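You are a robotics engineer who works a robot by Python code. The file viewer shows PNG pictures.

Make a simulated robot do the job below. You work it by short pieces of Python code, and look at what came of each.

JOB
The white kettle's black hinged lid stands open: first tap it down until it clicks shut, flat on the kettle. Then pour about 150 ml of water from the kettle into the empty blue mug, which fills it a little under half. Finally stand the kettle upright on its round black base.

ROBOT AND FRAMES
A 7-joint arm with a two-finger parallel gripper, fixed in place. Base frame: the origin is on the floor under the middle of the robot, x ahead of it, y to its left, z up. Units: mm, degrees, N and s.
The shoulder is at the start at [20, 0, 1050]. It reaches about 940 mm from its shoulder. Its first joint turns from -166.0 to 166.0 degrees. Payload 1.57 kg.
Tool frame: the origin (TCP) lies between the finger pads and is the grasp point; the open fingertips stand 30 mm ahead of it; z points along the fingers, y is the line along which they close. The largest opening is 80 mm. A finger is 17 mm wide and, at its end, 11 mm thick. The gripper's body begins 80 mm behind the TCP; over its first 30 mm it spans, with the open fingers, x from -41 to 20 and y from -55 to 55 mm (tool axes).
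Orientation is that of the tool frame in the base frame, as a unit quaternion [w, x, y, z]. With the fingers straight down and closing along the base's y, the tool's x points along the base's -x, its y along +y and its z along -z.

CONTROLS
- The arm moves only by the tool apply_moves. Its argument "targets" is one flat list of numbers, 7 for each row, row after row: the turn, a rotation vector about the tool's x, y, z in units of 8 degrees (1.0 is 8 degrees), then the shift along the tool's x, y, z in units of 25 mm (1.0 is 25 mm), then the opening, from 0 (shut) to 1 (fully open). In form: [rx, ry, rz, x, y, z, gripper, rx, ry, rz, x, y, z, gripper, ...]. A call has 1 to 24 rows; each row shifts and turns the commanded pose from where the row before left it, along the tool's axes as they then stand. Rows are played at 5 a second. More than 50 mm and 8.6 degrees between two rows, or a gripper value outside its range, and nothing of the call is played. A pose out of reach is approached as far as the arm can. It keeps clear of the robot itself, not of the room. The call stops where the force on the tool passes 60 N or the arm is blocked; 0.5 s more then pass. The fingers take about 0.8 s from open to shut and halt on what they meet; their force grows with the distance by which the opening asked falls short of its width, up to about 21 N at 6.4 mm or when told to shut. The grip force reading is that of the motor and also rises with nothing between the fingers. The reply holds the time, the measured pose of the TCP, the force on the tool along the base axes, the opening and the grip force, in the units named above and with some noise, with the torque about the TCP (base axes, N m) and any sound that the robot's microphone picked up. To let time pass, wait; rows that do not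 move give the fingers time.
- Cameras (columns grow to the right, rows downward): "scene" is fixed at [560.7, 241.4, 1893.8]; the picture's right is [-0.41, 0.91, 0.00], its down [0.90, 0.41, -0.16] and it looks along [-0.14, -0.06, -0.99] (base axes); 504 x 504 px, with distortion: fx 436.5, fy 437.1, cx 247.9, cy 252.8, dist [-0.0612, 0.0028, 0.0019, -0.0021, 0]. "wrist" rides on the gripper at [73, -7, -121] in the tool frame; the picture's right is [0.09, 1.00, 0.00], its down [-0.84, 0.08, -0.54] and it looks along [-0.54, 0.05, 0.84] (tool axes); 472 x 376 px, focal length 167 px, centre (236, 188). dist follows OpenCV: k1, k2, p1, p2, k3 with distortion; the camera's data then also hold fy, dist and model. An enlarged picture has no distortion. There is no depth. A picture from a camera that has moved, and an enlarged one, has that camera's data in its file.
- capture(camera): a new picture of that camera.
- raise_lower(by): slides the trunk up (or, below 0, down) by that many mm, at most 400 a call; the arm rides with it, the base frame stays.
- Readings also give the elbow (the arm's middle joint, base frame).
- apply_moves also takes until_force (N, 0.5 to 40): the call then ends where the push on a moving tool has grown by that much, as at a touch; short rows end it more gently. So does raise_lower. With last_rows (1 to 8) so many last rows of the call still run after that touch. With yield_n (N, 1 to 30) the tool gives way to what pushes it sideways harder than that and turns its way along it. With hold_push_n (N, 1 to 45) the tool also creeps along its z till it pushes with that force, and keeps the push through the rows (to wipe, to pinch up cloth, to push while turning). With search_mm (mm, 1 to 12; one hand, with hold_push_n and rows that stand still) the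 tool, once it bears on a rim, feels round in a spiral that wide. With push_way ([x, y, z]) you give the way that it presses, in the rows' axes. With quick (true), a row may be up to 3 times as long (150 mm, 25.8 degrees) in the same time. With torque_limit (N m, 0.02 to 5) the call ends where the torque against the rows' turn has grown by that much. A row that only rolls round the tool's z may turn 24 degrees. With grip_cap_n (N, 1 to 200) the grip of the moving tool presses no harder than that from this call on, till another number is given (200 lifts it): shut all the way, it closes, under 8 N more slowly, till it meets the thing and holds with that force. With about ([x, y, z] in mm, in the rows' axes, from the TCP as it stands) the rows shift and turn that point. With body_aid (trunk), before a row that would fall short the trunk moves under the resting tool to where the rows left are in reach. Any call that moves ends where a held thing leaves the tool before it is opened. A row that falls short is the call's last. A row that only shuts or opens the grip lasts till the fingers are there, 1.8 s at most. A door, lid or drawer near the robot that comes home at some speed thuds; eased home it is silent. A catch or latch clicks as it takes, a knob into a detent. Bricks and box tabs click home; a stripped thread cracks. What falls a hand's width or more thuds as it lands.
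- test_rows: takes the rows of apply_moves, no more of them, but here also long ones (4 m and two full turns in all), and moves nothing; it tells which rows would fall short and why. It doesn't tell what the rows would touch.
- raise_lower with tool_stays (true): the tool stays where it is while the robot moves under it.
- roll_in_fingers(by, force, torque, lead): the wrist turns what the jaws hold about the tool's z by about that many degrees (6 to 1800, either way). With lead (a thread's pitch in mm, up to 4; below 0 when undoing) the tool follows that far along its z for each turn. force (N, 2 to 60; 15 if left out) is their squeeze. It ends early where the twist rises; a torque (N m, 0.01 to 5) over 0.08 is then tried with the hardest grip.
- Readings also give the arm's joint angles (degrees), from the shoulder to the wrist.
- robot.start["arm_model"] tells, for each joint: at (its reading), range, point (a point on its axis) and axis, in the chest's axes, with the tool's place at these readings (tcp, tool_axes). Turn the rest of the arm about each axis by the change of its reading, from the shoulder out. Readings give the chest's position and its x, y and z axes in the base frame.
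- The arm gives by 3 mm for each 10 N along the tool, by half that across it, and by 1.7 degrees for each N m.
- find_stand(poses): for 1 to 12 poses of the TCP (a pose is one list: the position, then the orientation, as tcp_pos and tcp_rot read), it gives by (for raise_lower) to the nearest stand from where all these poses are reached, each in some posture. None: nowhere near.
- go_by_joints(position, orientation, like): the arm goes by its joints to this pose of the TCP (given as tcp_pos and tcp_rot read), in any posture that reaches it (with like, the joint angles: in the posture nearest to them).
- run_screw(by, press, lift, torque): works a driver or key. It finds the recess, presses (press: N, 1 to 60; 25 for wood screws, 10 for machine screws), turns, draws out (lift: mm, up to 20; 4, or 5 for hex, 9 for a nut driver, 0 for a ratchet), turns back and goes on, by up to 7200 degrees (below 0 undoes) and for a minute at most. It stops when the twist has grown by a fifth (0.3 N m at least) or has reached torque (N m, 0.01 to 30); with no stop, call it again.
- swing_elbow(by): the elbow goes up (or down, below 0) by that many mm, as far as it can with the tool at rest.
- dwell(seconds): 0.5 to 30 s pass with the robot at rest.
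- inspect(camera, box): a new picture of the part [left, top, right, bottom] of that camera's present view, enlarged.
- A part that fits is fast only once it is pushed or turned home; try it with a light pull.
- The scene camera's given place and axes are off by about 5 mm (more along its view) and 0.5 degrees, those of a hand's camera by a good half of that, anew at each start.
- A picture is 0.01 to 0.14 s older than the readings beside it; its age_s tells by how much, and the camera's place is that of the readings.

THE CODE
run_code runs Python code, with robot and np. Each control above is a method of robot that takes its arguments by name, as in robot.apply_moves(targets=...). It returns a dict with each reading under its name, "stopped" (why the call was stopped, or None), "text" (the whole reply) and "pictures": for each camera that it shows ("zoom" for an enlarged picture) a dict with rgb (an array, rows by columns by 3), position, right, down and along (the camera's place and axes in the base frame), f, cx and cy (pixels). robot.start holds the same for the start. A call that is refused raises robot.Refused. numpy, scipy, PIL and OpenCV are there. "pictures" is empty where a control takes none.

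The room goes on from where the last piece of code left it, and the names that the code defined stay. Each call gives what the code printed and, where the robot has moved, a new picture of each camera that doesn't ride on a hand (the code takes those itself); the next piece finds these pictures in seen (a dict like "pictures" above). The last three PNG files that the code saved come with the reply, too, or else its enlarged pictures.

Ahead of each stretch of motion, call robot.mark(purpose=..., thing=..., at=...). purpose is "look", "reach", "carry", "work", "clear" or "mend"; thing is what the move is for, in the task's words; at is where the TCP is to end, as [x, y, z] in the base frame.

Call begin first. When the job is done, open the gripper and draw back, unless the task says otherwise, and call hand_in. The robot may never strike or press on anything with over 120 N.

Request:
begin()

```text
The code runs in /workdir/runs/start0.
clock: 0.0
tcp_pos: [405.4, 69.6, 1292.5]
tcp_rot: [0.0, 0.0, 1.0, -0.001]
contact_force: [-0.6, 0.5, 0.0]
moment: [0.02, -0.04, 0.01]
grip_width: 80.1
gripper_force: 0.0
joint angles: [-5.9, 3.5, 4.7, 73.9, -0.3, 102.5, 10.6]
elbow: [78.7, 6.5, 1405.9]
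trunk travel left (down, up): [-65.0, 50.0]
chest position: [-0.8, -0.4, 1050.2]
chest axes: [[1.0, -0.0004, 0.0], [0.0004, 1.0, 0.0], [0.0, 0.0, 1.0]]
at 0 s; pictures: scene
```

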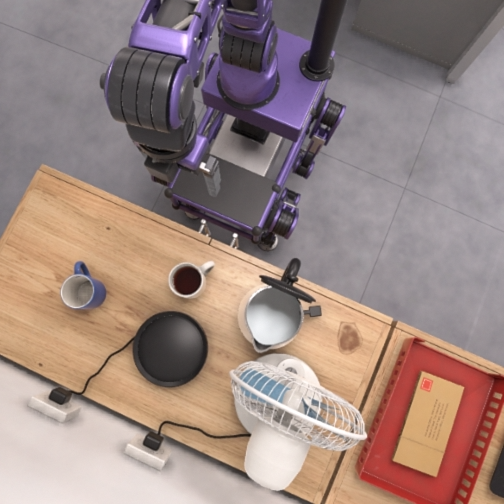

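```python
from PIL import Image
print(robot.start.keys())
print(robot.start['arm_model'])
print({k:(v if k!='rgb' else v.shape) for k,v in robot.start['pictures']['scene'].items()})
z=robot.inspect(camera='scene',box=[225,245,340,360])
zk=z['pictures']['zoom']
print({k:(v if k!='rgb' else v.shape) for k,v in zk.items()})
Image.fromarray(zk['rgb']).save('zk.png')
w=robot.capture(camera='wrist')
w0=w['pictures']['wrist']
print({k:(v if k!='rgb' else v.shape) for k,v in w0.items()})
Image.fromarray(w0['rgb']).resize((944,752),Image.LANCZOS).save('w0.png')
z=robot.inspect(camera='scene',box=[40,220,230,410])
zm=z['pictures']['zoom']
Image.fromarray(zm['rgb']).save('zm.png')
```

```text
dict_keys(['stopped', 'text', 'clock', 'tcp_pos', 'tcp_rot', 'contact_force', 'moment', 'grip_width', 'gripper_force', 'joint angles', 'elbow', 'trunk travel left (down, up)', 'chest position', 'chest axes', 'pictures', 'arm_model'])
{'at': [-5.93, 3.55, 4.72, 73.93, -0.3, 102.54, 10.6], 'range': [[-164.0, 164.0], [-84.0, 118.0], [-147.0, 147.0], [2.0, 147.0], [-164.0, 164.0], [-115.0, 115.0], [-172.0, 172.0]], 'point': [[20.0, 0.0, -150.0], [20.0, 0.0, 0.0], [26.6, 0.7, 107.8], [77.5, 8.9, 357.1], [177.3, 27.4, 416.5], [405.7, 70.1, 468.2], [405.7, 70.1, 398.2]], 'axis': [[0.0, 0.0, -1.0], [-0.1033, 0.9947, 0.0], [0.0615, 0.0064, 0.9981], [-0.1847, 0.9828, 0.0051], [0.9596, 0.1792, 0.2171], [-0.1836, 0.983, 0.0], [0.0, 0.0, -1.0]], 'slides': [False, False, False, False, False, False, False], 'tcp': [405.7, 70.0, 243.2], 'tool_axes': [[-1.0, 0.0004, 0.0], [0.0004, 1.0, 0.0], [0.0, 0.0, -1.0]]}
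{'position': array([ 560.7,  241.4, 1893.8]), 'right': array([-0.4135,  0.9105,  0.    ]), 'down': array([ 0.8995,  0.4085, -0.1552]), 'along': array([-0.1414, -0.0642, -0.9879]), 'f': 436.5, 'cx': 247.9, 'cy': 252.8, 'fy': 437.1, 'dist': array([-0.0612,  0.0028,  0.0019, -0.0021,  0.    ]), 'model': 'radial', 'age_s': 0.073, 'rgb': (504, 504, 3)}
{'position': array([ 560.7,  241.4, 1893.8]), 'right': array([-0.4135,  0.9105,  0.    ]), 'down': array([ 0.8995,  0.4085, -0.1552]), 'along': array([-0.1414, -0.0642, -0.9879]), 'f': 1901.3, 'cx': 99.7, 'cy': 34.6, 'age_s': 0.073, 'rgb': (504, 504, 3)}
{'position': array([ 332.4,   63.1, 1413.5]), 'right': array([-9.110e-02,  9.958e-01,  5.000e-04]), 'down': array([0.837 , 0.0764, 0.5418]), 'along': array([ 0.5396,  0.0498, -0.8405]), 'f': 167.2, 'cx': 236.0, 'cy': 188.0, 'age_s': 0.051, 'rgb': (376, 472, 3)}
at 0 s; pictures: zk.png, w0.png, zm.png
```

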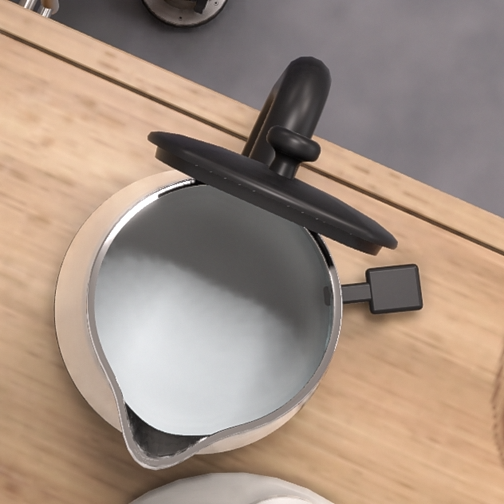

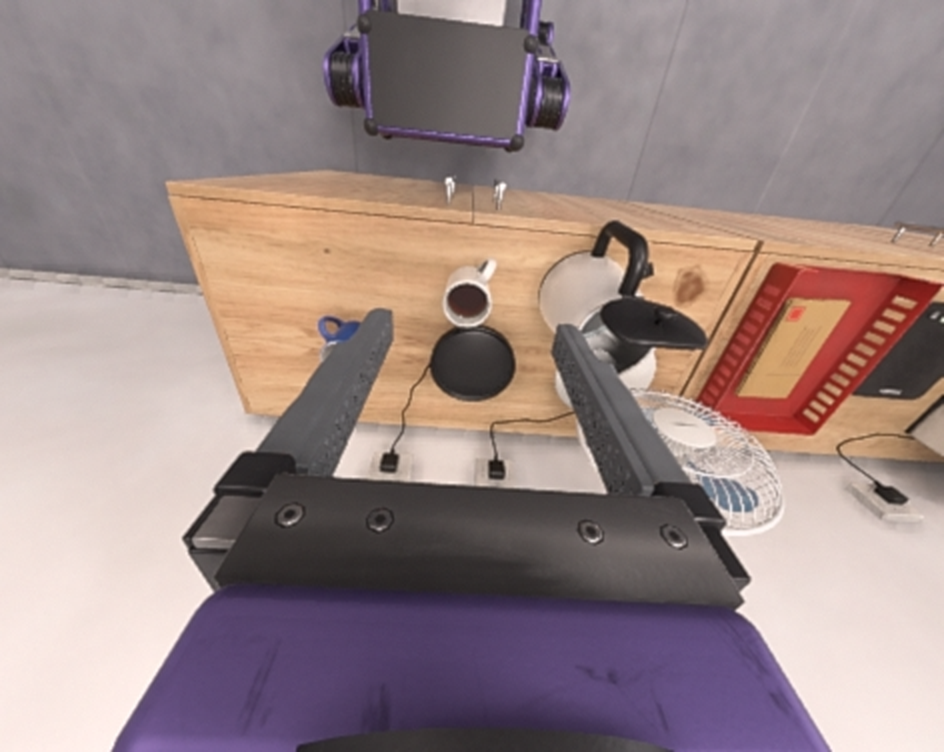

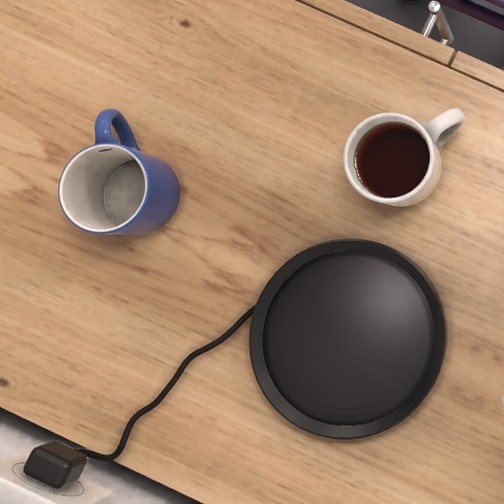

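```python
import cv2
from scipy.spatial.transform import Rotation as R
def show(p,name,scale=2,grid=False):
    im=Image.fromarray(p['rgb']); im=im.resize((im.width*scale,im.height*scale),Image.LANCZOS); im.save(name)
def info(p): return {k:(v if k!='rgb' else v.shape) for k,v in p.items()}
wk=robot.inspect(camera='wrist',box=[260,100,370,200])['pictures']['zoom']
print(info(wk)); show(wk,'wk.png')
wm=robot.inspect(camera='wrist',box=[150,100,270,210])['pictures']['zoom']
print(info(wm)); show(wm,'wm.png')
show(zk,'zk.png')
```

```text
{'position': array([ 332.4,   63.1, 1413.5]), 'right': array([-9.110e-02,  9.958e-01,  5.000e-04]), 'down': array([0.837 , 0.0764, 0.5418]), 'along': array([ 0.5396,  0.0498, -0.8405]), 'f': 628.6, 'cx': -61.0, 'cy': 330.9, 'age_s': 0.051, 'rgb': (376, 472, 3)}
{'position': array([ 332.4,   63.1, 1413.5]), 'right': array([-9.110e-02,  9.958e-01,  5.000e-04]), 'down': array([0.837 , 0.0764, 0.5418]), 'along': array([ 0.5396,  0.0498, -0.8405]), 'f': 571.5, 'cx': 324.9, 'cy': 300.8, 'age_s': 0.051, 'rgb': (376, 472, 3)}
at 0 s; pictures: wk.png, wm.png, zk.png
```

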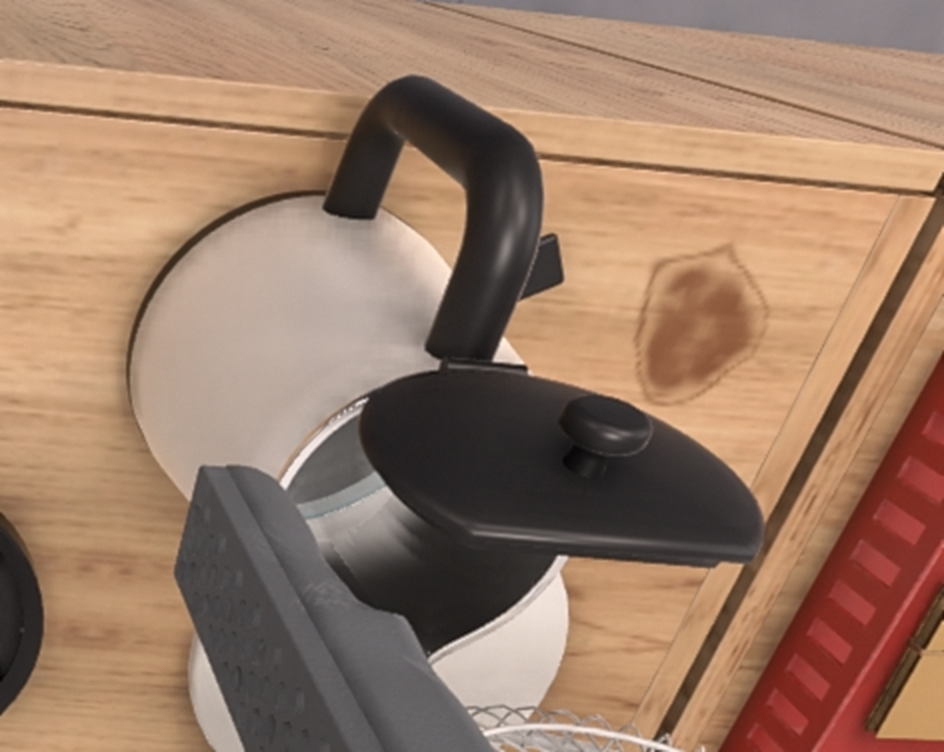

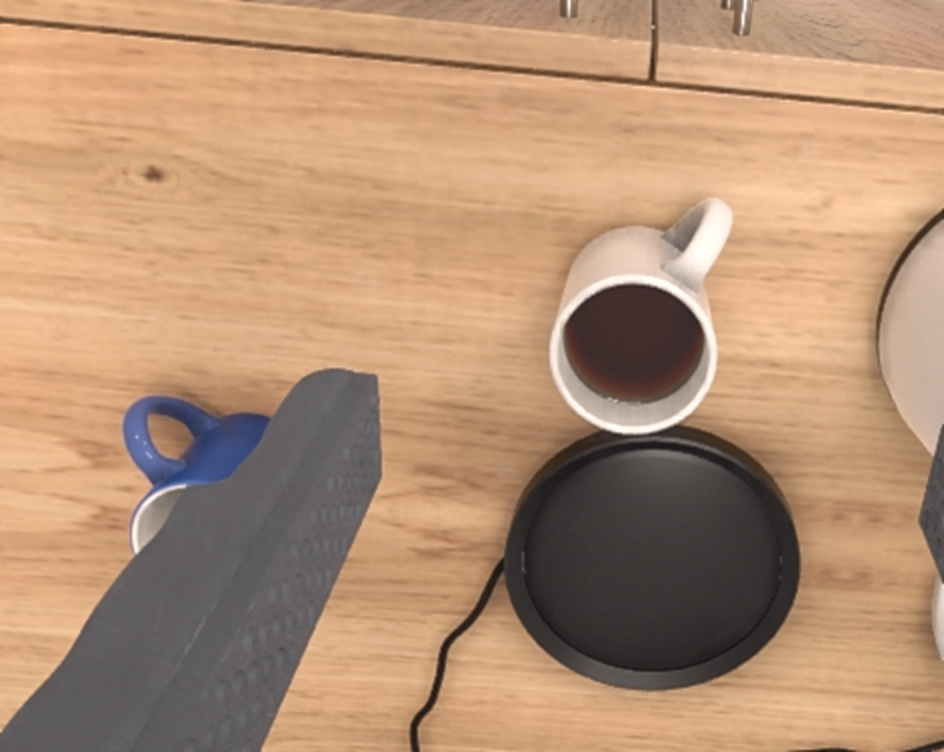

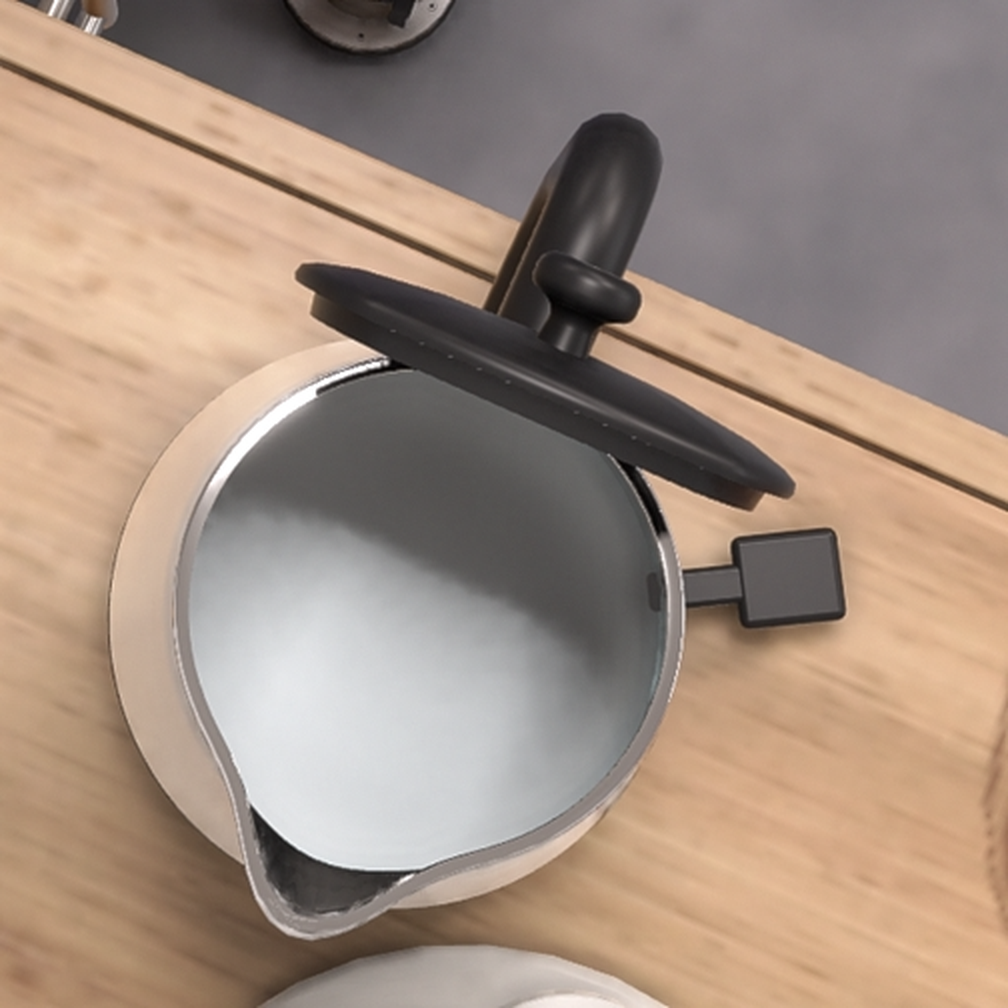

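```python
np.set_printoptions(precision=1,suppress=True)
def ray(p,u,v,s=1):
    u=(u+0.5)/s-0.5 if s!=1 else u; v=(v+0.5)/s-0.5 if s!=1 else v
    fy=p.get('fy',p['f'])
    if 'dist' in p:
        K=np.array([[p['f'],0,p['cx']],[0,fy,p['cy']],[0,0,1]])
        x,y=cv2.undistortPoints(np.array([[[u,v]]],float),K,p['dist'])[0,0]
    else: x=(u-p['cx'])/p['f'];y=(v-p['cy'])/fy
    d=p['along']+x*p['right']+y*p['down']
    return np.array(p['position'],float),d/np.linalg.norm(d)
def tri(*rays):
    A=np.zeros((3,3));b=np.zeros(3)
    for o,d in rays:
        M=np.eye(3)-np.outer(d,d);A+=M;b+=M@o
    X=np.linalg.solve(A,b)
    return X,[round(float(np.linalg.norm(np.cross(X-o,d))),1) for o,d in rays]
def onz(r,z):
    o,d=r;return o+d*(z-o[2])/d[2]
def proj(p,X,s=1):
    X=np.atleast_2d(X)-p['position']
    x=X@p['right']/(X@p['along']);y=X@p['down']/(X@p['along'])
    if 'dist' in p:
        k1,k2,p1,p2,k3=p['dist'];r2=x*x+y*y;k=1+k1*r2+k2*r2**2
        x,y=x*k+2*p1*x*y+p2*(r2+2*x*x),y*k+p1*(r2+2*y*y)+2*p2*x*y
    uv=np.c_[x*p['f']+p['cx'],y*p.get('fy',p['f'])+p['cy']]
    return (uv+0.5)*s-0.5
print('knot',tri(ray(zm,185.5,23),ray(wm,153,174,2)))
print('door gap',tri(ray(zm,450,66),ray(wm,653,82,2)))
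print('knob',tri(ray(zk,590,280,2),ray(wk,607,418,2)))
print('switch corner',tri(ray(zk,836,529,2),ray(wk,556,234,2)), tri(ray(zk,846,617,2),ray(wk,564,281,2)))
print('white mug rim',tri(ray(zm,390,160),ray(wm,634,355,2)))
print('base',tri(ray(zm,347.5,340),ray(wm,653,565,2)))
sc=robot.start['pictures']['scene']
zf=robot.inspect(camera='scene',box=[215,300,415,500])['pictures']['zoom']; show(zf,'zf.png')
wf=robot.inspect(camera='wrist',box=[270,150,410,280])['pictures']['zoom']; show(wf,'wf.png')
```

```text
knot (array([ 493.1, -187.8,  782.8]), [1.7, 1.7])
door gap (array([423.7,  72. , 792. ]), [1.3, 1.3])
knob (array([ 449.9,  284.3, 1071.5]), [0.3, 0.3])
switch corner (array([451.7, 388.3, 818.6]), [0.1, 0.1]) (array([472.8, 400.7, 817.5]), [0.4, 0.4])
white mug rim (array([534.2,  72.7, 878.1]), [1.2, 1.2])
base (array([702.1,  97.1, 795.7]), [2.0, 2.0])
at 0 s; pictures: zf.png, wf.png
```

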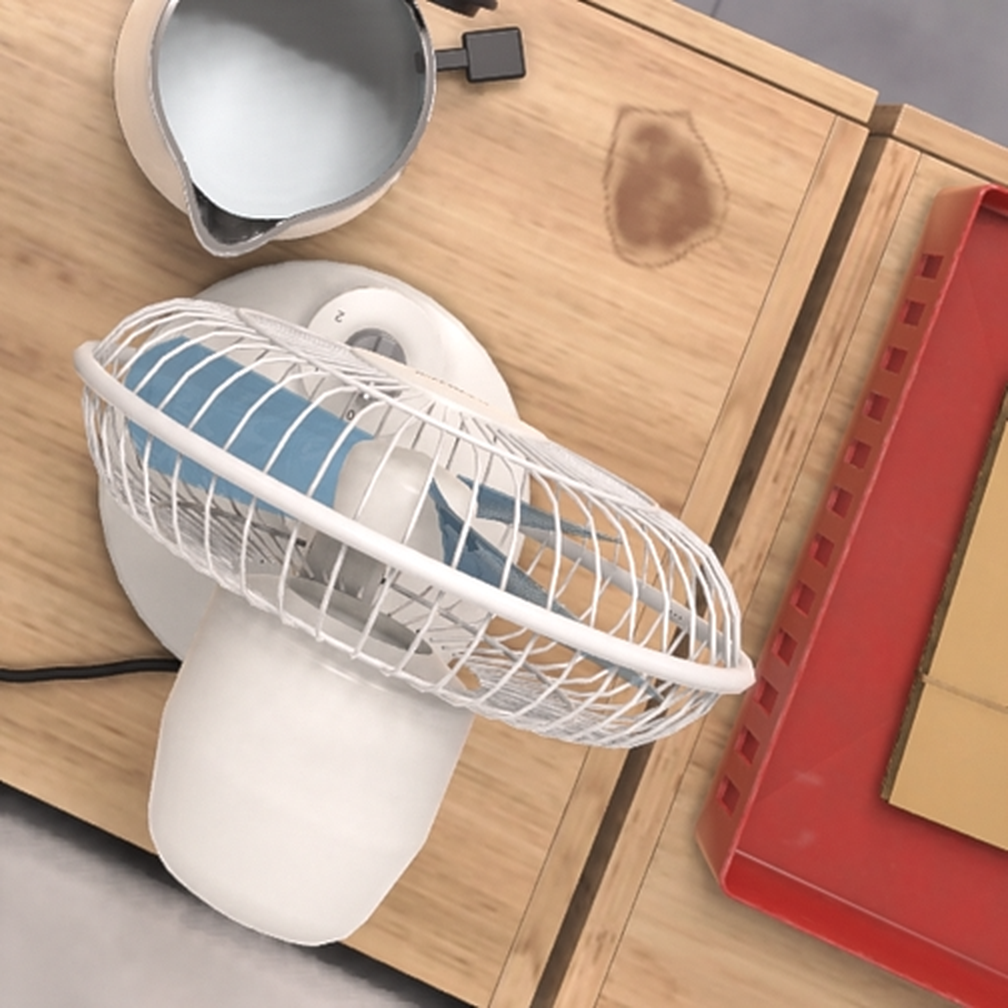

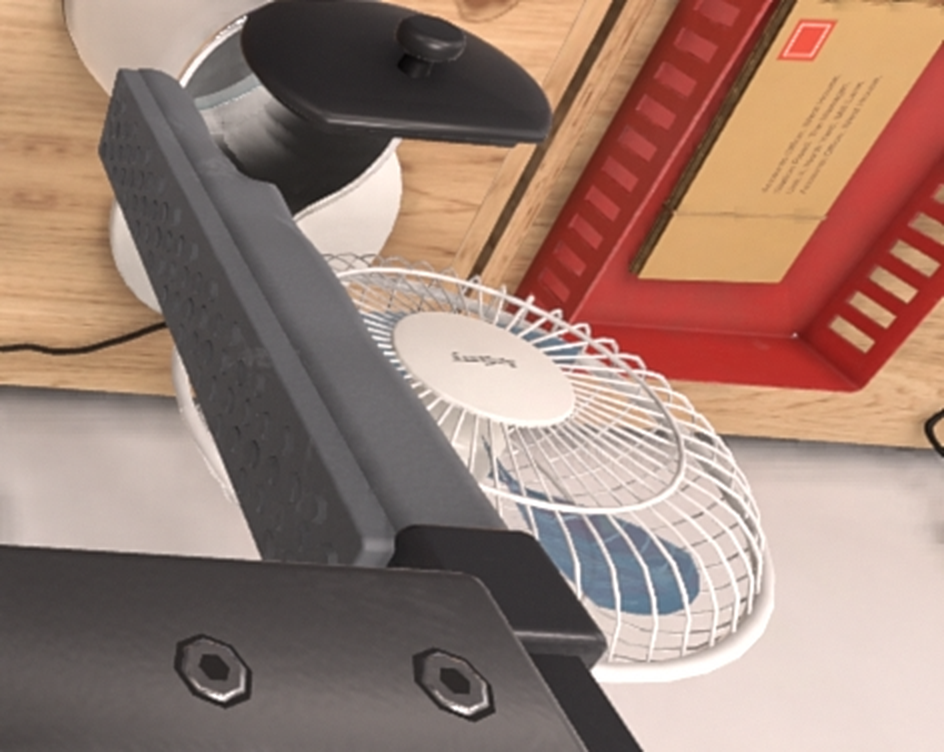

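```python
def ortho(p,z,x0=380,x1=900,y0=-450,y1=600,res=1.0):
    xs=np.arange(x0,x1,res);ys=np.arange(y0,y1,res)
    X,Y=np.meshgrid(xs,ys,indexing='ij')
    P=np.c_[X.ravel(),Y.ravel(),np.full(X.size,z)]
    uv=proj(p,P).astype(np.float32)
    return cv2.remap(p['rgb'],uv[:,0].reshape(X.shape),uv[:,1].reshape(X.shape),cv2.INTER_CUBIC)
Ssc=[robot.inspect(camera='scene',box=b)['pictures']['zoom'] for b in ([0,150,170,320],[110,190,280,360],[260,250,430,420],[0,280,170,450],[120,320,290,490])]
Sw=[robot.inspect(camera='wrist',box=b)['pictures']['zoom'] for b in ([75,80,225,220],[180,80,330,220],[280,90,430,225])]
def mosaic(L,z):
    out=None
    for p in L:
        o=ortho(p,z)
        m=cv2.erode((o.sum(2)>0).astype(np.uint8),np.ones((7,7)))>0
        if out is None: out=np.zeros_like(o)
        out[m]=o[m]
    return out
a=mosaic(Ssc,790);b=mosaic(Sw,790)
Image.fromarray(np.vstack([a,b])).save('o.png')
ga=cv2.cvtColor(a,cv2.COLOR_RGB2GRAY).astype(np.float32);gb=cv2.cvtColor(b,cv2.COLOR_RGB2GRAY).astype(np.float32)
def wood(im):
    h=cv2.cvtColor(im,cv2.COLOR_RGB2HSV);return (h[...,0]>6)&(h[...,0]<22)&(h[...,1]>55)&(h[...,2]>60)
wa,wb=wood(a),wood(b)
ga=cv2.GaussianBlur(ga,(0,0),1.2)-cv2.GaussianBlur(ga,(0,0),8);gb=cv2.GaussianBlur(gb,(0,0),1.2)-cv2.GaussianBlur(gb,(0,0),8)
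M=[]
for i in range(40,480,25):
  for j in range(45,1005,30):
    h=22;s=12
    if wa[i-h-8:i+h+8,j-h-8:j+h+8].mean()<0.97 or wb[i-h-8:i+h+8,j-h-8:j+h+8].mean()<0.97: continue
    r=cv2.matchTemplate(gb[i-h-s:i+h+s,j-h-s:j+h+s],ga[i-h:i+h,j-h:j+h],cv2.TM_CCOEFF_NORMED)
    k=np.unravel_index(r.argmax(),r.shape)
    if r.max()<0.8 or min(k)==0 or max(k)==2*s: continue
    cy=r[k[0],k[1]-1]+r[k[0],k[1]+1]-2*r[k]
    cx=r[k[0]-1,k[1]]+r[k[0]+1,k[1]]-2*r[k]
    if abs(cy)<0.012: continue
    di=k[0]-s+0.5*(r[k[0]-1,k[1]]-r[k[0]+1,k[1]])/cx;dj=k[1]-s+0.5*(r[k[0],k[1]-1]-r[k[0],k[1]+1])/cy
    Pa=np.array([380+i,-450+j,790.]);Pb=Pa+[di,dj,0]
    ra=(sc['position'],(Pa-sc['position'])/np.linalg.norm(Pa-sc['position']));rb=(w0['position'],(Pb-w0['position'])/np.linalg.norm(Pb-w0['position']))
    X,e=tri(ra,rb);M.append((ra,rb));print(X,e,round(float(r.max()),2),round(di,1),round(dj,1))
```

```text
[445.2 494.  795.4] [0.4, 0.4] 0.99 0.8 3.0
[ 469.2 -382.9  772.9] [1.6, 1.6] 1.0 -4.0 5.8
[ 469.3 -351.7  774. ] [1.7, 1.7] 0.99 -3.8 5.6
[ 469.3 -320.7  775. ] [1.7, 1.7] 0.97 -3.6 5.2
[ 469.3 -258.5  777.4] [2.0, 2.0] 0.99 -3.2 5.0
[ 469.3 -227.7  778.6] [2.0, 2.0] 0.99 -3.1 4.7
[ 469.3 -196.8  780.2] [2.0, 2.0] 0.98 -2.9 4.4
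[ 469.3 -166.2  781.2] [1.9, 1.9] 0.98 -2.8 4.0
[ 469.3 -135.4  782.7] [2.0, 2.0] 0.97 -2.6 3.9
[ 469.3 -104.6  784.5] [2.1, 2.1] 0.97 -2.4 4.0
[469.2 -74.1 785.9] [2.0, 2.0] 0.98 -2.2 3.8
[469.2 -43.8 787. ] [2.0, 2.0] 0.97 -2.1 3.7
[469.2 -13.5 788.1] [2.0, 2.0] 0.96 -2.0 3.6
[469.4 166.3 793. ] [1.3, 1.3] 0.89 -0.8 2.8
[470.2 464.  795.8] [0.4, 0.4] 1.0 1.2 3.1
[470.2 493.9 795.5] [0.3, 0.3] 1.0 1.2 2.9
[470.3 523.8 795.2] [0.2, 0.2] 0.99 1.3 2.8
[ 494.7 -382.2  773.9] [1.6, 1.6] 0.99 -4.1 5.8
[ 494.7 -351.3  774.8] [1.7, 1.7] 0.99 -3.9 5.5
[ 494.6 -320.3  775.9] [1.6, 1.6] 0.98 -3.7 4.9
[ 494.6 -227.5  779.3] [1.8, 1.8] 0.98 -3.2 4.4
[ 494.5 -196.7  780.4] [1.9, 1.9] 0.99 -3.0 4.3
[ 494.5 -166.2  781.3] [1.9, 1.9] 1.0 -3.0 4.0
[ 494.4 -135.5  782.7] [1.9, 1.9] 0.98 -2.8 3.7
[ 494.4 -104.9  784.2] [1.9, 1.9] 0.96 -2.5 3.6
[494.3 -74.3 785.4] [2.0, 2.0] 0.97 -2.4 3.6
[494.3 -43.9 786.7] [1.9, 1.9] 0.97 -2.2 3.5
[494.2 -13.5 788. ] [2.0, 2.0] 0.97 -2.0 3.7
[494.4 166.2 792.3] [1.3, 1.3] 0.92 -0.8 2.6
[495.  464.2 795.3] [0.4, 0.4] 1.0 1.1 2.9
[495.1 494.  795.3] [0.3, 0.3] 1.0 1.2 2.9
[495.1 523.8 795.1] [0.2, 0.2] 0.99 1.3 2.8
[ 520.  -381.9  774.4] [1.6, 1.6] 0.96 -4.3 5.7
[ 520.  -351.   775.3] [1.7, 1.7] 0.99 -4.1 5.4
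[ 519.9 -320.2  776. ] [1.7, 1.7] 0.99 -4.0 5.2
[ 519.9 -289.3  777.1] [1.7, 1.7] 0.97 -3.8 4.7
[ 519.8 -258.4  778.2] [1.8, 1.8] 0.97 -3.6 4.5
[ 519.8 -227.5  779.4] [1.9, 1.9] 0.96 -3.4 4.4
[ 519.7 -196.6  780.6] [1.9, 1.9] 0.98 -3.2 4.3
[ 519.7 -165.9  781.7] [2.0, 2.0] 0.99 -3.0 4.2
[ 519.6 -135.5  782.7] [1.9, 1.9] 0.98 -2.9 3.7
[ 519.5 -105.1  783.7] [1.8, 1.8] 0.97 -2.8 3.5
[519.4 -74.5 785. ] [1.9, 1.9] 0.95 -2.6 3.5
[519.4 -44.3 786. ] [1.8, 1.8] 0.96 -2.3 3.1
[519.4 166.  790.8] [1.1, 1.1] 0.85 -1.0 2.0
[519.8 524.  794.9] [0.5, 0.5] 0.95 0.9 3.0
[ 545.3 -381.7  774.9] [1.6, 1.6] 0.94 -4.5 5.6
[ 545.2 -350.8  775.8] [1.6, 1.6] 0.98 -4.3 5.2
[ 545.2 -320.   776.5] [1.7, 1.7] 0.99 -4.2 5.0
[ 545.2 -289.1  777.5] [1.7, 1.7] 0.99 -3.9 4.7
[ 545.1 -258.1  778.7] [1.8, 1.8] 0.98 -3.7 4.6
[ 545.  -227.4  779.6] [1.9, 1.9] 0.96 -3.6 4.4
[ 544.9 -196.6  780.7] [1.9, 1.9] 0.97 -3.4 4.2
[ 544.8 -165.9  781.9] [2.0, 2.0] 0.98 -3.2 4.1
[ 544.8 -135.5  782.8] [1.9, 1.9] 0.98 -3.0 3.7
[ 544.7 -105.2  783.7] [1.7, 1.7] 0.98 -2.8 3.2
[544.6 -74.5 785. ] [1.9, 1.9] 0.97 -2.6 3.4
[544.5 -44.4 785.7] [1.7, 1.7] 0.95 -2.5 3.0
[544.2 166.3 791.8] [1.4, 1.4] 0.89 -1.0 2.8
[ 570.6 -381.5  775.4] [1.5, 1.5] 0.98 -4.7 5.3
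[ 570.5 -350.5  776.3] [1.6, 1.6] 0.97 -4.4 5.2
[ 570.5 -319.7  777.1] [1.6, 1.6] 0.98 -4.3 4.9
[ 570.3 -258.   779. ] [1.8, 1.8] 0.99 -3.8 4.5
[ 570.2 -227.3  780. ] [1.8, 1.8] 0.91 -3.6 4.2
[ 570.1 -196.4  781.3] [1.9, 1.9] 0.86 -3.3 4.1
[ 570.  -165.9  782.1] [1.9, 1.9] 0.97 -3.3 4.0
[ 569.9 -135.9  782.5] [1.6, 1.6] 0.94 -3.2 3.1
[569.6 -44.4 785.5] [1.7, 1.7] 0.95 -2.6 3.0
[569.6 -14.2 786.4] [1.7, 1.7] 0.94 -2.4 2.9
[569.3 166.2 790.6] [1.4, 1.4] 0.9 -1.2 2.4
[ 595.9 -381.4  775.7] [1.5, 1.5] 0.98 -4.9 5.3
[ 595.8 -350.4  776.4] [1.6, 1.6] 0.97 -4.7 5.3
[ 595.7 -319.6  777.3] [1.7, 1.7] 0.97 -4.5 4.9
[ 595.6 -288.9  778.2] [1.6, 1.6] 0.98 -4.3 4.5
[ 595.5 -258.1  779. ] [1.7, 1.7] 0.99 -4.1 4.3
[594.7 -14.6 785.5] [1.5, 1.5] 0.97 -2.7 2.5
[594.5 165.9 789.7] [1.1, 1.1] 0.86 -1.3 1.7
[594.4 195.9 790.3] [1.1, 1.1] 0.89 -1.1 1.8
[ 621.2 -381.3  775.8] [1.5, 1.5] 0.98 -5.2 5.3
[ 621.1 -350.3  776.9] [1.6, 1.6] 0.98 -4.8 5.0
[ 620.9 -319.6  777.7] [1.4, 1.4] 0.96 -4.6 4.4
[ 620.9 -288.5  778.6] [1.8, 1.8] 0.97 -4.4 4.8
[ 620.7 -258.1  779.2] [1.6, 1.6] 0.98 -4.2 4.1
[619.8 -14.5 785.5] [1.5, 1.5] 0.97 -2.8 2.5
[621.7 223.  781.4] [2.2, 2.2] 0.85 -1.0 -6.0
[ 646.4 -381.   776.4] [1.5, 1.5] 0.99 -5.2 5.2
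[ 646.3 -350.2  777.1] [1.5, 1.5] 0.99 -5.0 4.8
[ 646.1 -319.5  778. ] [1.4, 1.4] 0.98 -4.8 4.2
[ 646.  -288.7  778.8] [1.5, 1.5] 0.97 -4.5 4.2
[ 645.9 -258.   779.7] [1.5, 1.5] 0.96 -4.3 3.9
[644.3 226.  790.3] [1.1, 1.1] 0.93 -1.2 2.0
[ 671.6 -380.7  777.1] [1.4, 1.4] 0.83 -5.3 4.9
[ 671.5 -350.1  777.4] [1.5, 1.5] 0.99 -5.2 4.8
[ 671.3 -288.6  778.9] [1.5, 1.5] 0.99 -4.8 4.3
[ 671.1 -258.2  779.6] [1.3, 1.3] 0.96 -4.6 3.5
[670.  -44.2 785.3] [2.0, 2.0] 0.96 -3.2 3.6
[669.4 225.9 790. ] [1.1, 1.1] 0.91 -1.2 1.8
[ 696.7 -350.1  777.7] [1.4, 1.4] 0.98 -5.4 4.5
[ 696.5 -288.5  779.1] [1.6, 1.6] 0.99 -4.9 4.3
[ 696.4 -258.   779.6] [1.5, 1.5] 0.99 -4.8 4.0
[694.6 225.8 788.9] [1.0, 1.0] 0.96 -1.6 1.3
[ 722.  -350.   777.6] [1.5, 1.5] 0.96 -5.7 4.8
[ 721.7 -288.9  778.8] [1.3, 1.3] 0.98 -5.3 3.8
[720.5 -45.  784.4] [1.5, 1.5] 0.97 -3.5 2.4
[719.6 225.9 789.1] [1.1, 1.1] 0.96 -1.6 1.6
[ 747.1 -319.1  778.3] [1.6, 1.6] 0.97 -5.7 4.8
[ 746.9 -289.6  779. ] [0.6, 0.6] 0.9 -5.4 2.2
[744.7 225.8 788.8] [1.0, 1.0] 0.89 -1.6 1.3
[ 772.3 -319.3  778.4] [1.4, 1.4] 0.95 -5.9 4.2
[771.  -75.5 783.3] [1.4, 1.4] 0.96 -4.1 2.4
[769.9 225.8 788.3] [0.9, 0.9] 0.93 -1.9 1.1
[769.8 255.7 788.7] [0.8, 0.8] 0.86 -1.6 1.0
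[796.2 -75.6 783.3] [1.3, 1.3] 0.97 -4.2 2.2
[794.2 196.7 789.7] [2.0, 2.0] 0.91 -2.1 3.3
[794.9 255.7 788.5] [0.8, 0.8] 0.96 -1.6 0.9
[821.  -74.9 784.2] [1.7, 1.7] 0.97 -4.1 3.1
[821.   15.  784.4] [1.1, 1.1] 0.95 -3.8 1.4
[820.  166.2 787.3] [1.5, 1.5] 0.82 -2.9 2.0
[ 846.8 -106.1  782.4] [1.3, 1.3] 0.96 -4.9 2.3
[846.1  15.  784.6] [1.1, 1.1] 0.97 -3.8 1.4
[845.9  45.3 785.2] [1.1, 1.1] 0.95 -3.6 1.5
[845.9  75.2 785.4] [0.9, 0.9] 0.96 -3.3 1.0
[845.7 105.4 785.8] [0.9, 0.9] 0.96 -3.2 0.9
[842.9 138.9 791.6] [4.0, 4.0] 0.83 -2.8 7.7
at 0 s; pictures: o.png
```

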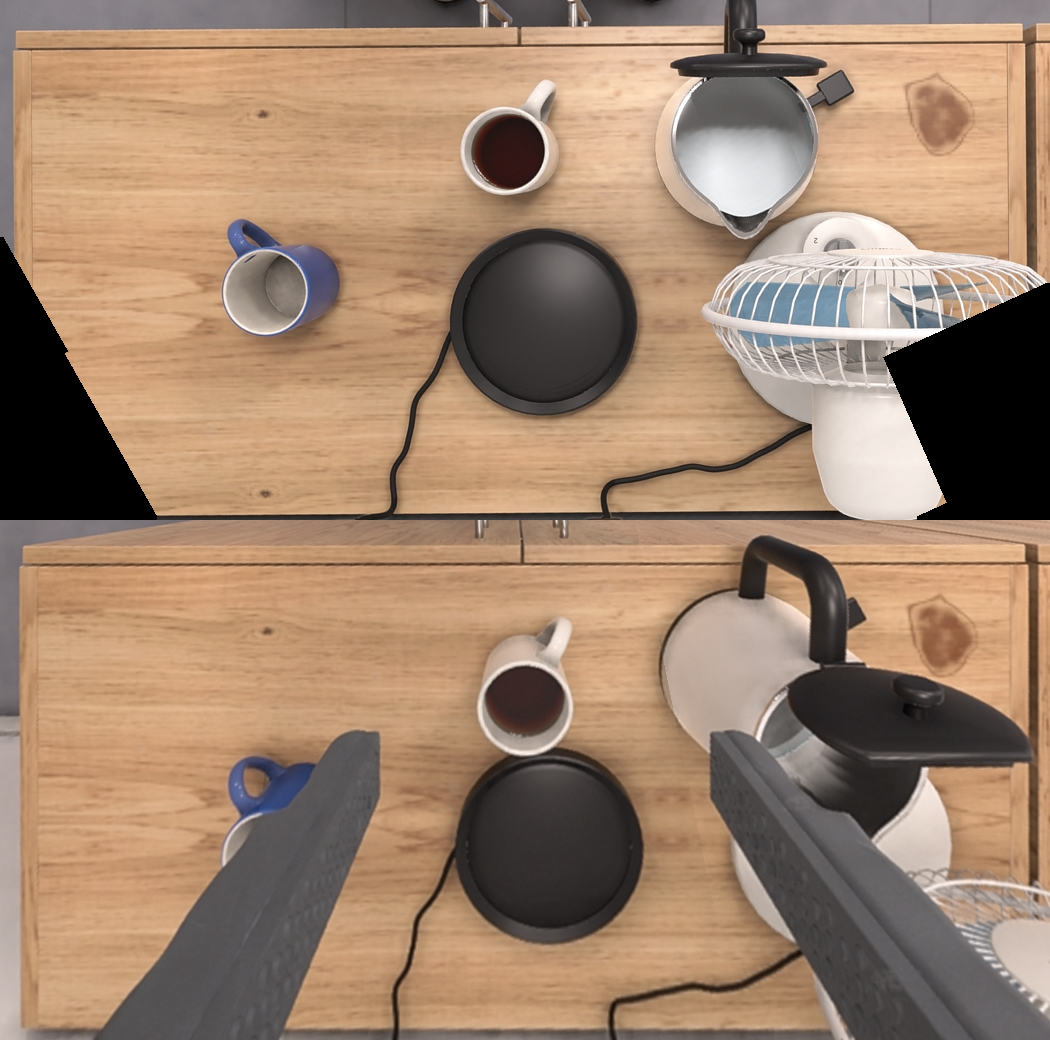

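```python
from scipy.optimize import least_squares
def axes(p): return np.c_[p['right'],p['down'],p['along']]
def is_scene(p): return np.linalg.norm(p['position']-sc['position'])<0.5
CAL=np.zeros(12)
def cor(p,c=None):
    c=CAL if c is None else c
    k=c[:6] if is_scene(p) else c[6:12]
    A=axes(p);q=dict(p)
    B=A@R.from_rotvec(np.radians(k[:3])).as_matrix()
    q['right'],q['down'],q['along']=B.T;q['position']=p['position']+A@k[3:6]
    return q
def corray(p,r,c):
    k=c[:6] if is_scene(p) else c[6:12];A=axes(p)
    return r[0]+A@k[3:6],A@R.from_rotvec(np.radians(k[:3])).as_matrix()@np.linalg.solve(A,r[1])
sig=np.array([.3,.3,.3,3,3,6,.17,.17,.17,1.7,1.7,3])
def res(x):
    r=list(x[:12]/sig)
    for ra,rb in M:
        d=onz(corray(sc,ra,x),x[12])-onz(corray(w0,rb,x),x[12]);r+=[d[0]/0.3,d[1]/0.8]
    return np.array(r)
s=least_squares(res,np.r_[np.zeros(12),790],loss='soft_l1',f_scale=2)
print(np.round(s.x,2).tolist(),np.sqrt(np.diag(np.linalg.inv(s.jac.T@s.jac))).round(2).tolist(),np.median(abs(s.fun)))
CAL=s.x[:12].copy();ZT=s.x[12]
def rr(p,u,v,s=1): return ray(cor(p),u,v,s)
print('knob',tri(rr(zk,590,280,2),rr(wk,607,418,2)))
print('switch corner',tri(rr(zk,836,529,2),rr(wk,556,234,2)))
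print('white mug rim',tri(rr(zm,390,160),rr(wm,634,355,2)))
print('base',tri(rr(zm,347.5,340),rr(wm,653,565,2)))
print('fan logo',tri(rr(zf,452,385,2),rr(wf,484,360,2)))
```

```text
[0.02, -0.02, 0.22, 0.3, 0.0, 5.08, -0.12, -0.17, -0.19, -0.07, 0.27, -0.83, 794.19] [0.12, 0.13, 0.17, 2.15, 2.5, 5.75, 0.06, 0.12, 0.14, 1.57, 1.67, 2.58, 7.39] 0.14932665330662806
knob (array([ 450.1,  283.4, 1071.4]), [0.1, 0.1])
switch corner (array([452.3, 386.7, 817.8]), [0.4, 0.4])
white mug rim (array([533.5,  72. , 882.3]), [0.3, 0.3])
base (array([699.7,  95.8, 802.4]), [0.7, 0.7])
fan logo (array([ 610.5,  381.5, 1062.2]), [0.3, 0.3])
at 0 s; pictures: none, as the robot has not moved
```

```python
wh=robot.inspect(camera='wrist',box=[275,105,350,165])['pictures']['zoom']; show(wh,'wh.png')
wl=robot.inspect(camera='wrist',box=[282,138,357,198])['pictures']['zoom']; 
def showg(p,name,scale=2,g=0.6):
    a=(255*(p['rgb']/255.)**g).astype(np.uint8)
    im=Image.fromarray(a); im=im.resize((im.width*scale,im.height*scale),Image.LANCZOS); im.save(name)
showg(wh,'wh.png');showg(wl,'wl.png')
zh=robot.inspect(camera='scene',box=[245,245,329,329])['pictures']['zoom']; showg(zh,'zh.png')
```

```text
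at 0 s; pictures: wh.png, wl.png, zh.png
```

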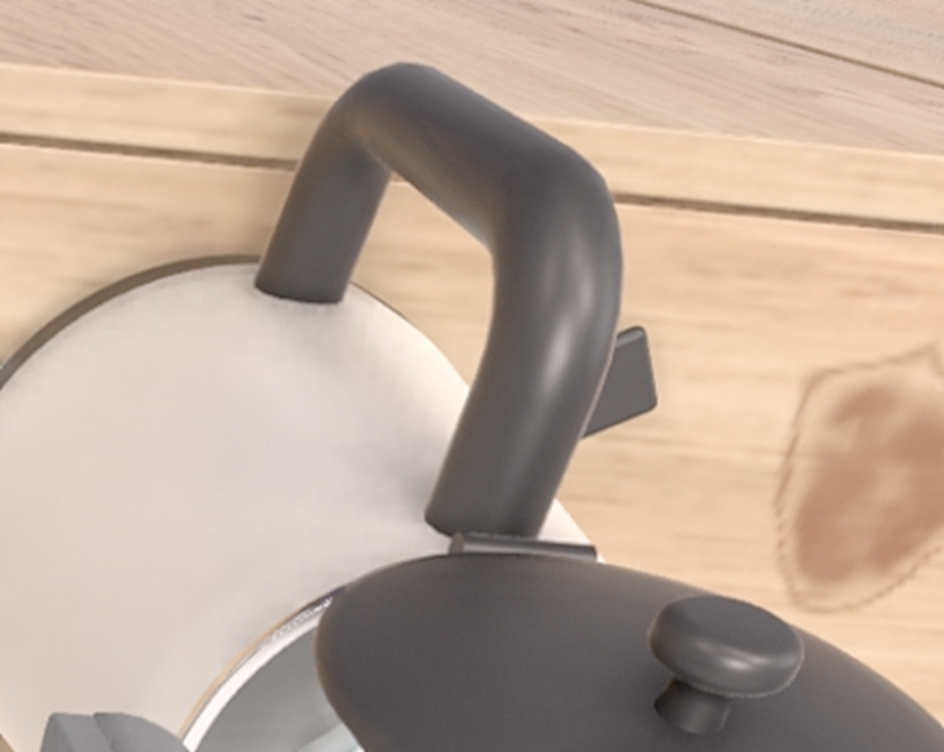

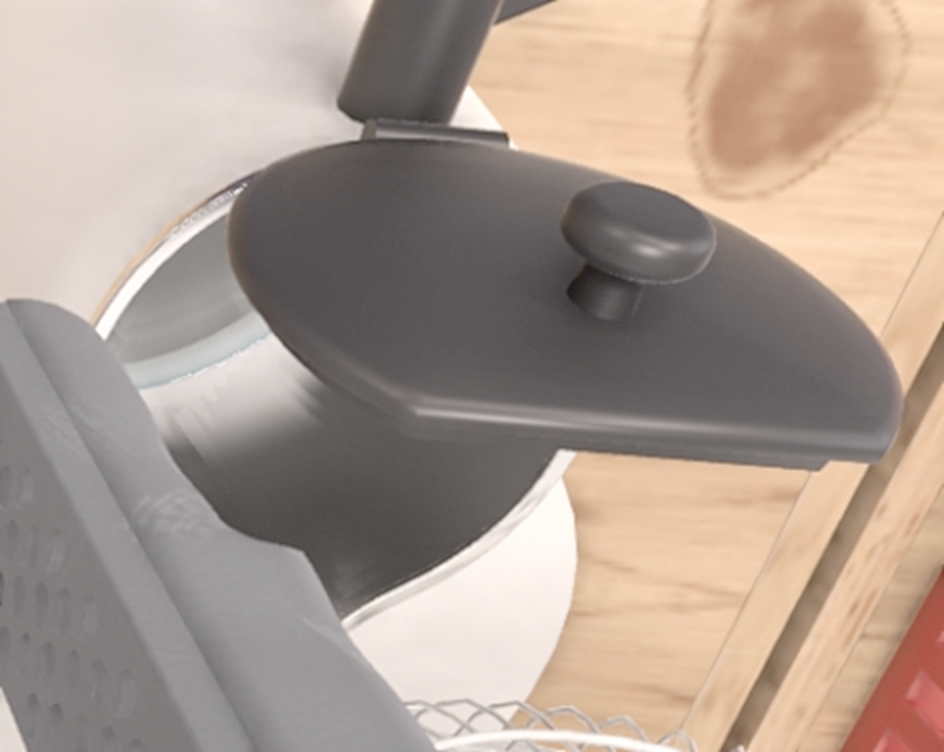

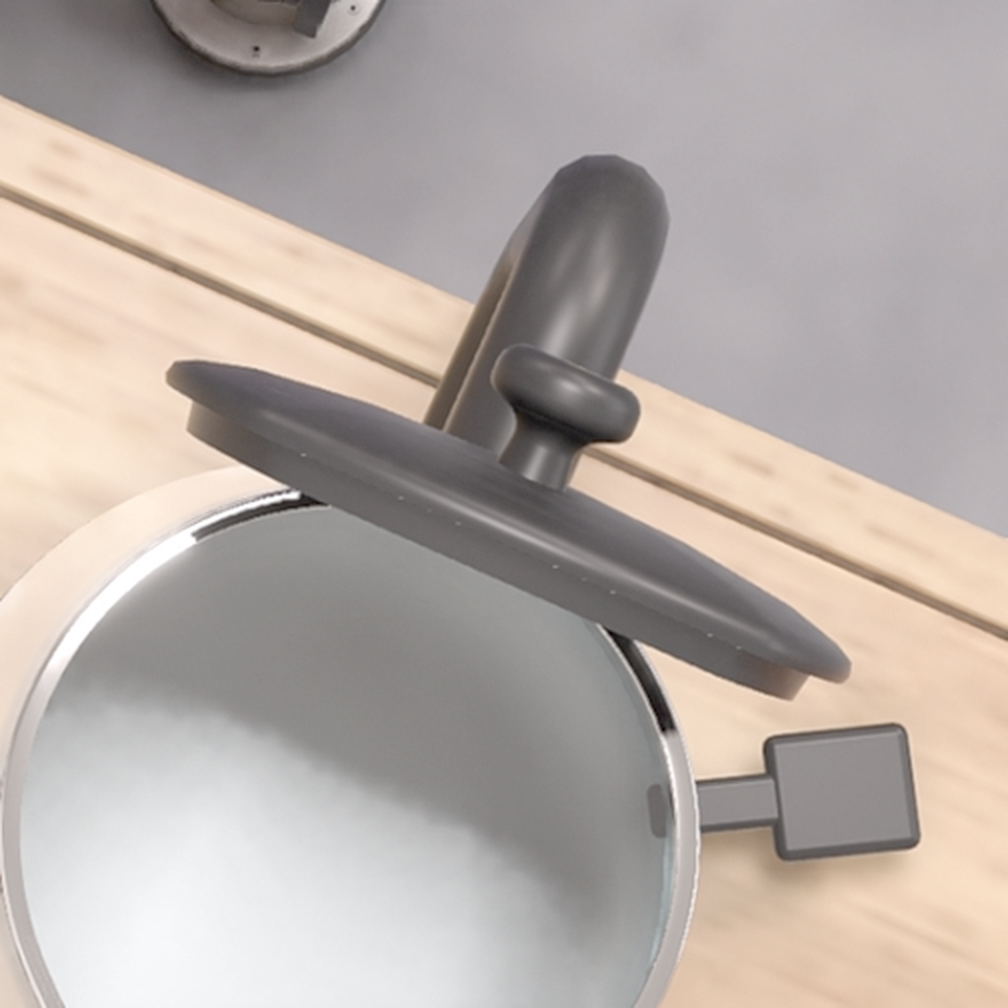

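```python
def fitcirc(obs,x0,z=None):
    def f(x):
        zz=x[3] if z is None else z
        return [np.linalg.norm(onz(rr(p,u,v,s),zz)[:2]-x[:2])-x[2] for p,s,L in obs for u,v in L]
    s_=least_squares(f,x0 if z is None else x0[:3]);return s_.x,np.round(s_.fun,1)
print('rim',fitcirc([(zk,2,[(175,600),(186,530),(230,442),(300,381),(380,355),(650,478),(680,550),(686,620),(672,700),(636,772),(580,828),(188,700)]),(wl,2,[(93,322),(130,267),(180,218),(240,181),(572,460),(540,505),(480,553)])],[530,285,60,1000]))
print('bottom',fitcirc([(zk,2,[(109,620),(120,540),(160,447),(230,378),(320,343),(120,715),(165,800),(225,856),(440,907),(500,893)]),(wk,2,[(127,370),(140,310),(180,247),(240,205),(310,190)])],[530,285,80,800]))
def ony(r,y):
    o,d=r;return o+d*(y-o[1])/d[1]
for nm,p,L in [('hinge',wh,[(455,543),(526,548),(597,553)]),('handle ctr',wh,[(299,286),(345,165),(375,108),(405,105),(470,160),(535,200),(555,260),(550,340),(520,430),(483,520)]),('lid top',wl,[(650,428),(606,298),(640,217)])]:
    for u,v in L: print(nm,(u,v),ony(rr(p,u,v,2),283.5))
for zz in (990,1000):
  print('spout',onz(rr(zk,298,939,2),zz),'handle end',onz(rr(zh,632,160,2),zz-30),onz(rr(zh,497,320,2),zz-20),onz(rr(zh,617,372,2),zz-20))
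print('lid',onz(rr(zh,167,375,2),1065),onz(rr(zh,851,668,2),1065))
```

```text
rim (array([525.3, 284. ,  60.3, 990.6]), array([-0.6, -0.4,  0.4,  0.8,  0. , -0.1, -0.1, -0.4, -0.3,  0.3,  0.7,
        0.2, -0.2, -0. ,  0.1, -0.2, -0.1,  0.5, -0.6]))
bottom (array([525.3, 284.2,  80.8, 805.2]), array([-1. , -0.9,  0.6,  1. , -0.4,  0.4,  0.5, -0. , -0.3,  0.4, -0.3,
       -0.2,  0.8,  0.5, -1.1]))
hinge (455, 543) [472.1 283.5 964.4]
hinge (526, 548) [462.3 283.5 994.8]
hinge (597, 553) [ 453.7  283.5 1021.5]
handle ctr (299, 286) [448.3 283.5 830.5]
handle ctr (345, 165) [416.3 283.5 838.2]
handle ctr (375, 108) [401.2 283.5 847. ]
handle ctr (405, 105) [397.7 283.5 865. ]
handle ctr (470, 160) [402.1 283.5 910.4]
handle ctr (535, 200) [403.3 283.5 947.6]
handle ctr (555, 260) [411.6 283.5 965. ]
handle ctr (550, 340) [425.3 283.5 974.5]
handle ctr (520, 430) [443.7 283.5 975.3]
handle ctr (483, 520) [463.9 283.5 973.1]
lid top (650, 428) [ 477.1  283.5 1097.3]
lid top (606, 298) [ 465.   283.5 1071. ]
lid top (640, 217) [ 449.9  283.5 1070.8]
spout [607.1 286.6 990. ] handle end [393.4 283.4 960. ] [431.3 272.4 970. ] [431.1 295.4 970. ]
spout [ 606.5  286.1 1000. ] handle end [395.2 282.9 970. ] [432.7 272.1 980. ] [432.5 294.8 980. ]
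lid [ 474.1  224.9 1065. ] [ 472.3  341.8 1065. ]
at 0 s; pictures: none, as the robot has not moved
```

```python
zb=robot.inspect(camera='scene',box=[44,246,128,330])['pictures']['zoom']; show(zb,'zb.png')
zs=robot.inspect(camera='scene',box=[127,305,215,393])['pictures']['zoom']; showg(zs,'zs.png')
wg=robot.inspect(camera='wrist',box=[100,140,380,330])['pictures']['zoom']; showg(wg,'wg.png')
KC=np.array([525.3,284.1])
def hitwall(r,t=2.5):
    o,d=r
    zs_=np.arange(985,780,-0.25);P=np.array([onz(r,z) for z in zs_])
    rad=np.linalg.norm(P[:,:2]-KC,axis=1);wall=80.3-(zs_-805)*(20/185.6)-t
    k=np.where((rad[1:]>wall[1:])&(rad[:-1]<=wall[:-1]))[0]
    return P[k]
for uv in [(140,388),(185,379),(230,362),(272,341),(120,360),(170,352),(215,335),(255,314)]:
    print(uv,hitwall(rr(wl,*uv,2)))
```

```text
(140, 388) [[596.8 303.7 838.5]]
(185, 379) [[592.1 316.  839.5]]
(230, 362) [[585.1 327.6 840. ]]
(272, 341) [[576.5 337.3 841.5]]
(120, 360) [[599.2 305.  813.8]]
(170, 352) [[593.6 318.5 817. ]]
(215, 335) [[586.1 330.2 818.2]]
(255, 314) [[577.4 339.7 819.8]]
at 0 s; pictures: zb.png, zs.png, wg.png
```

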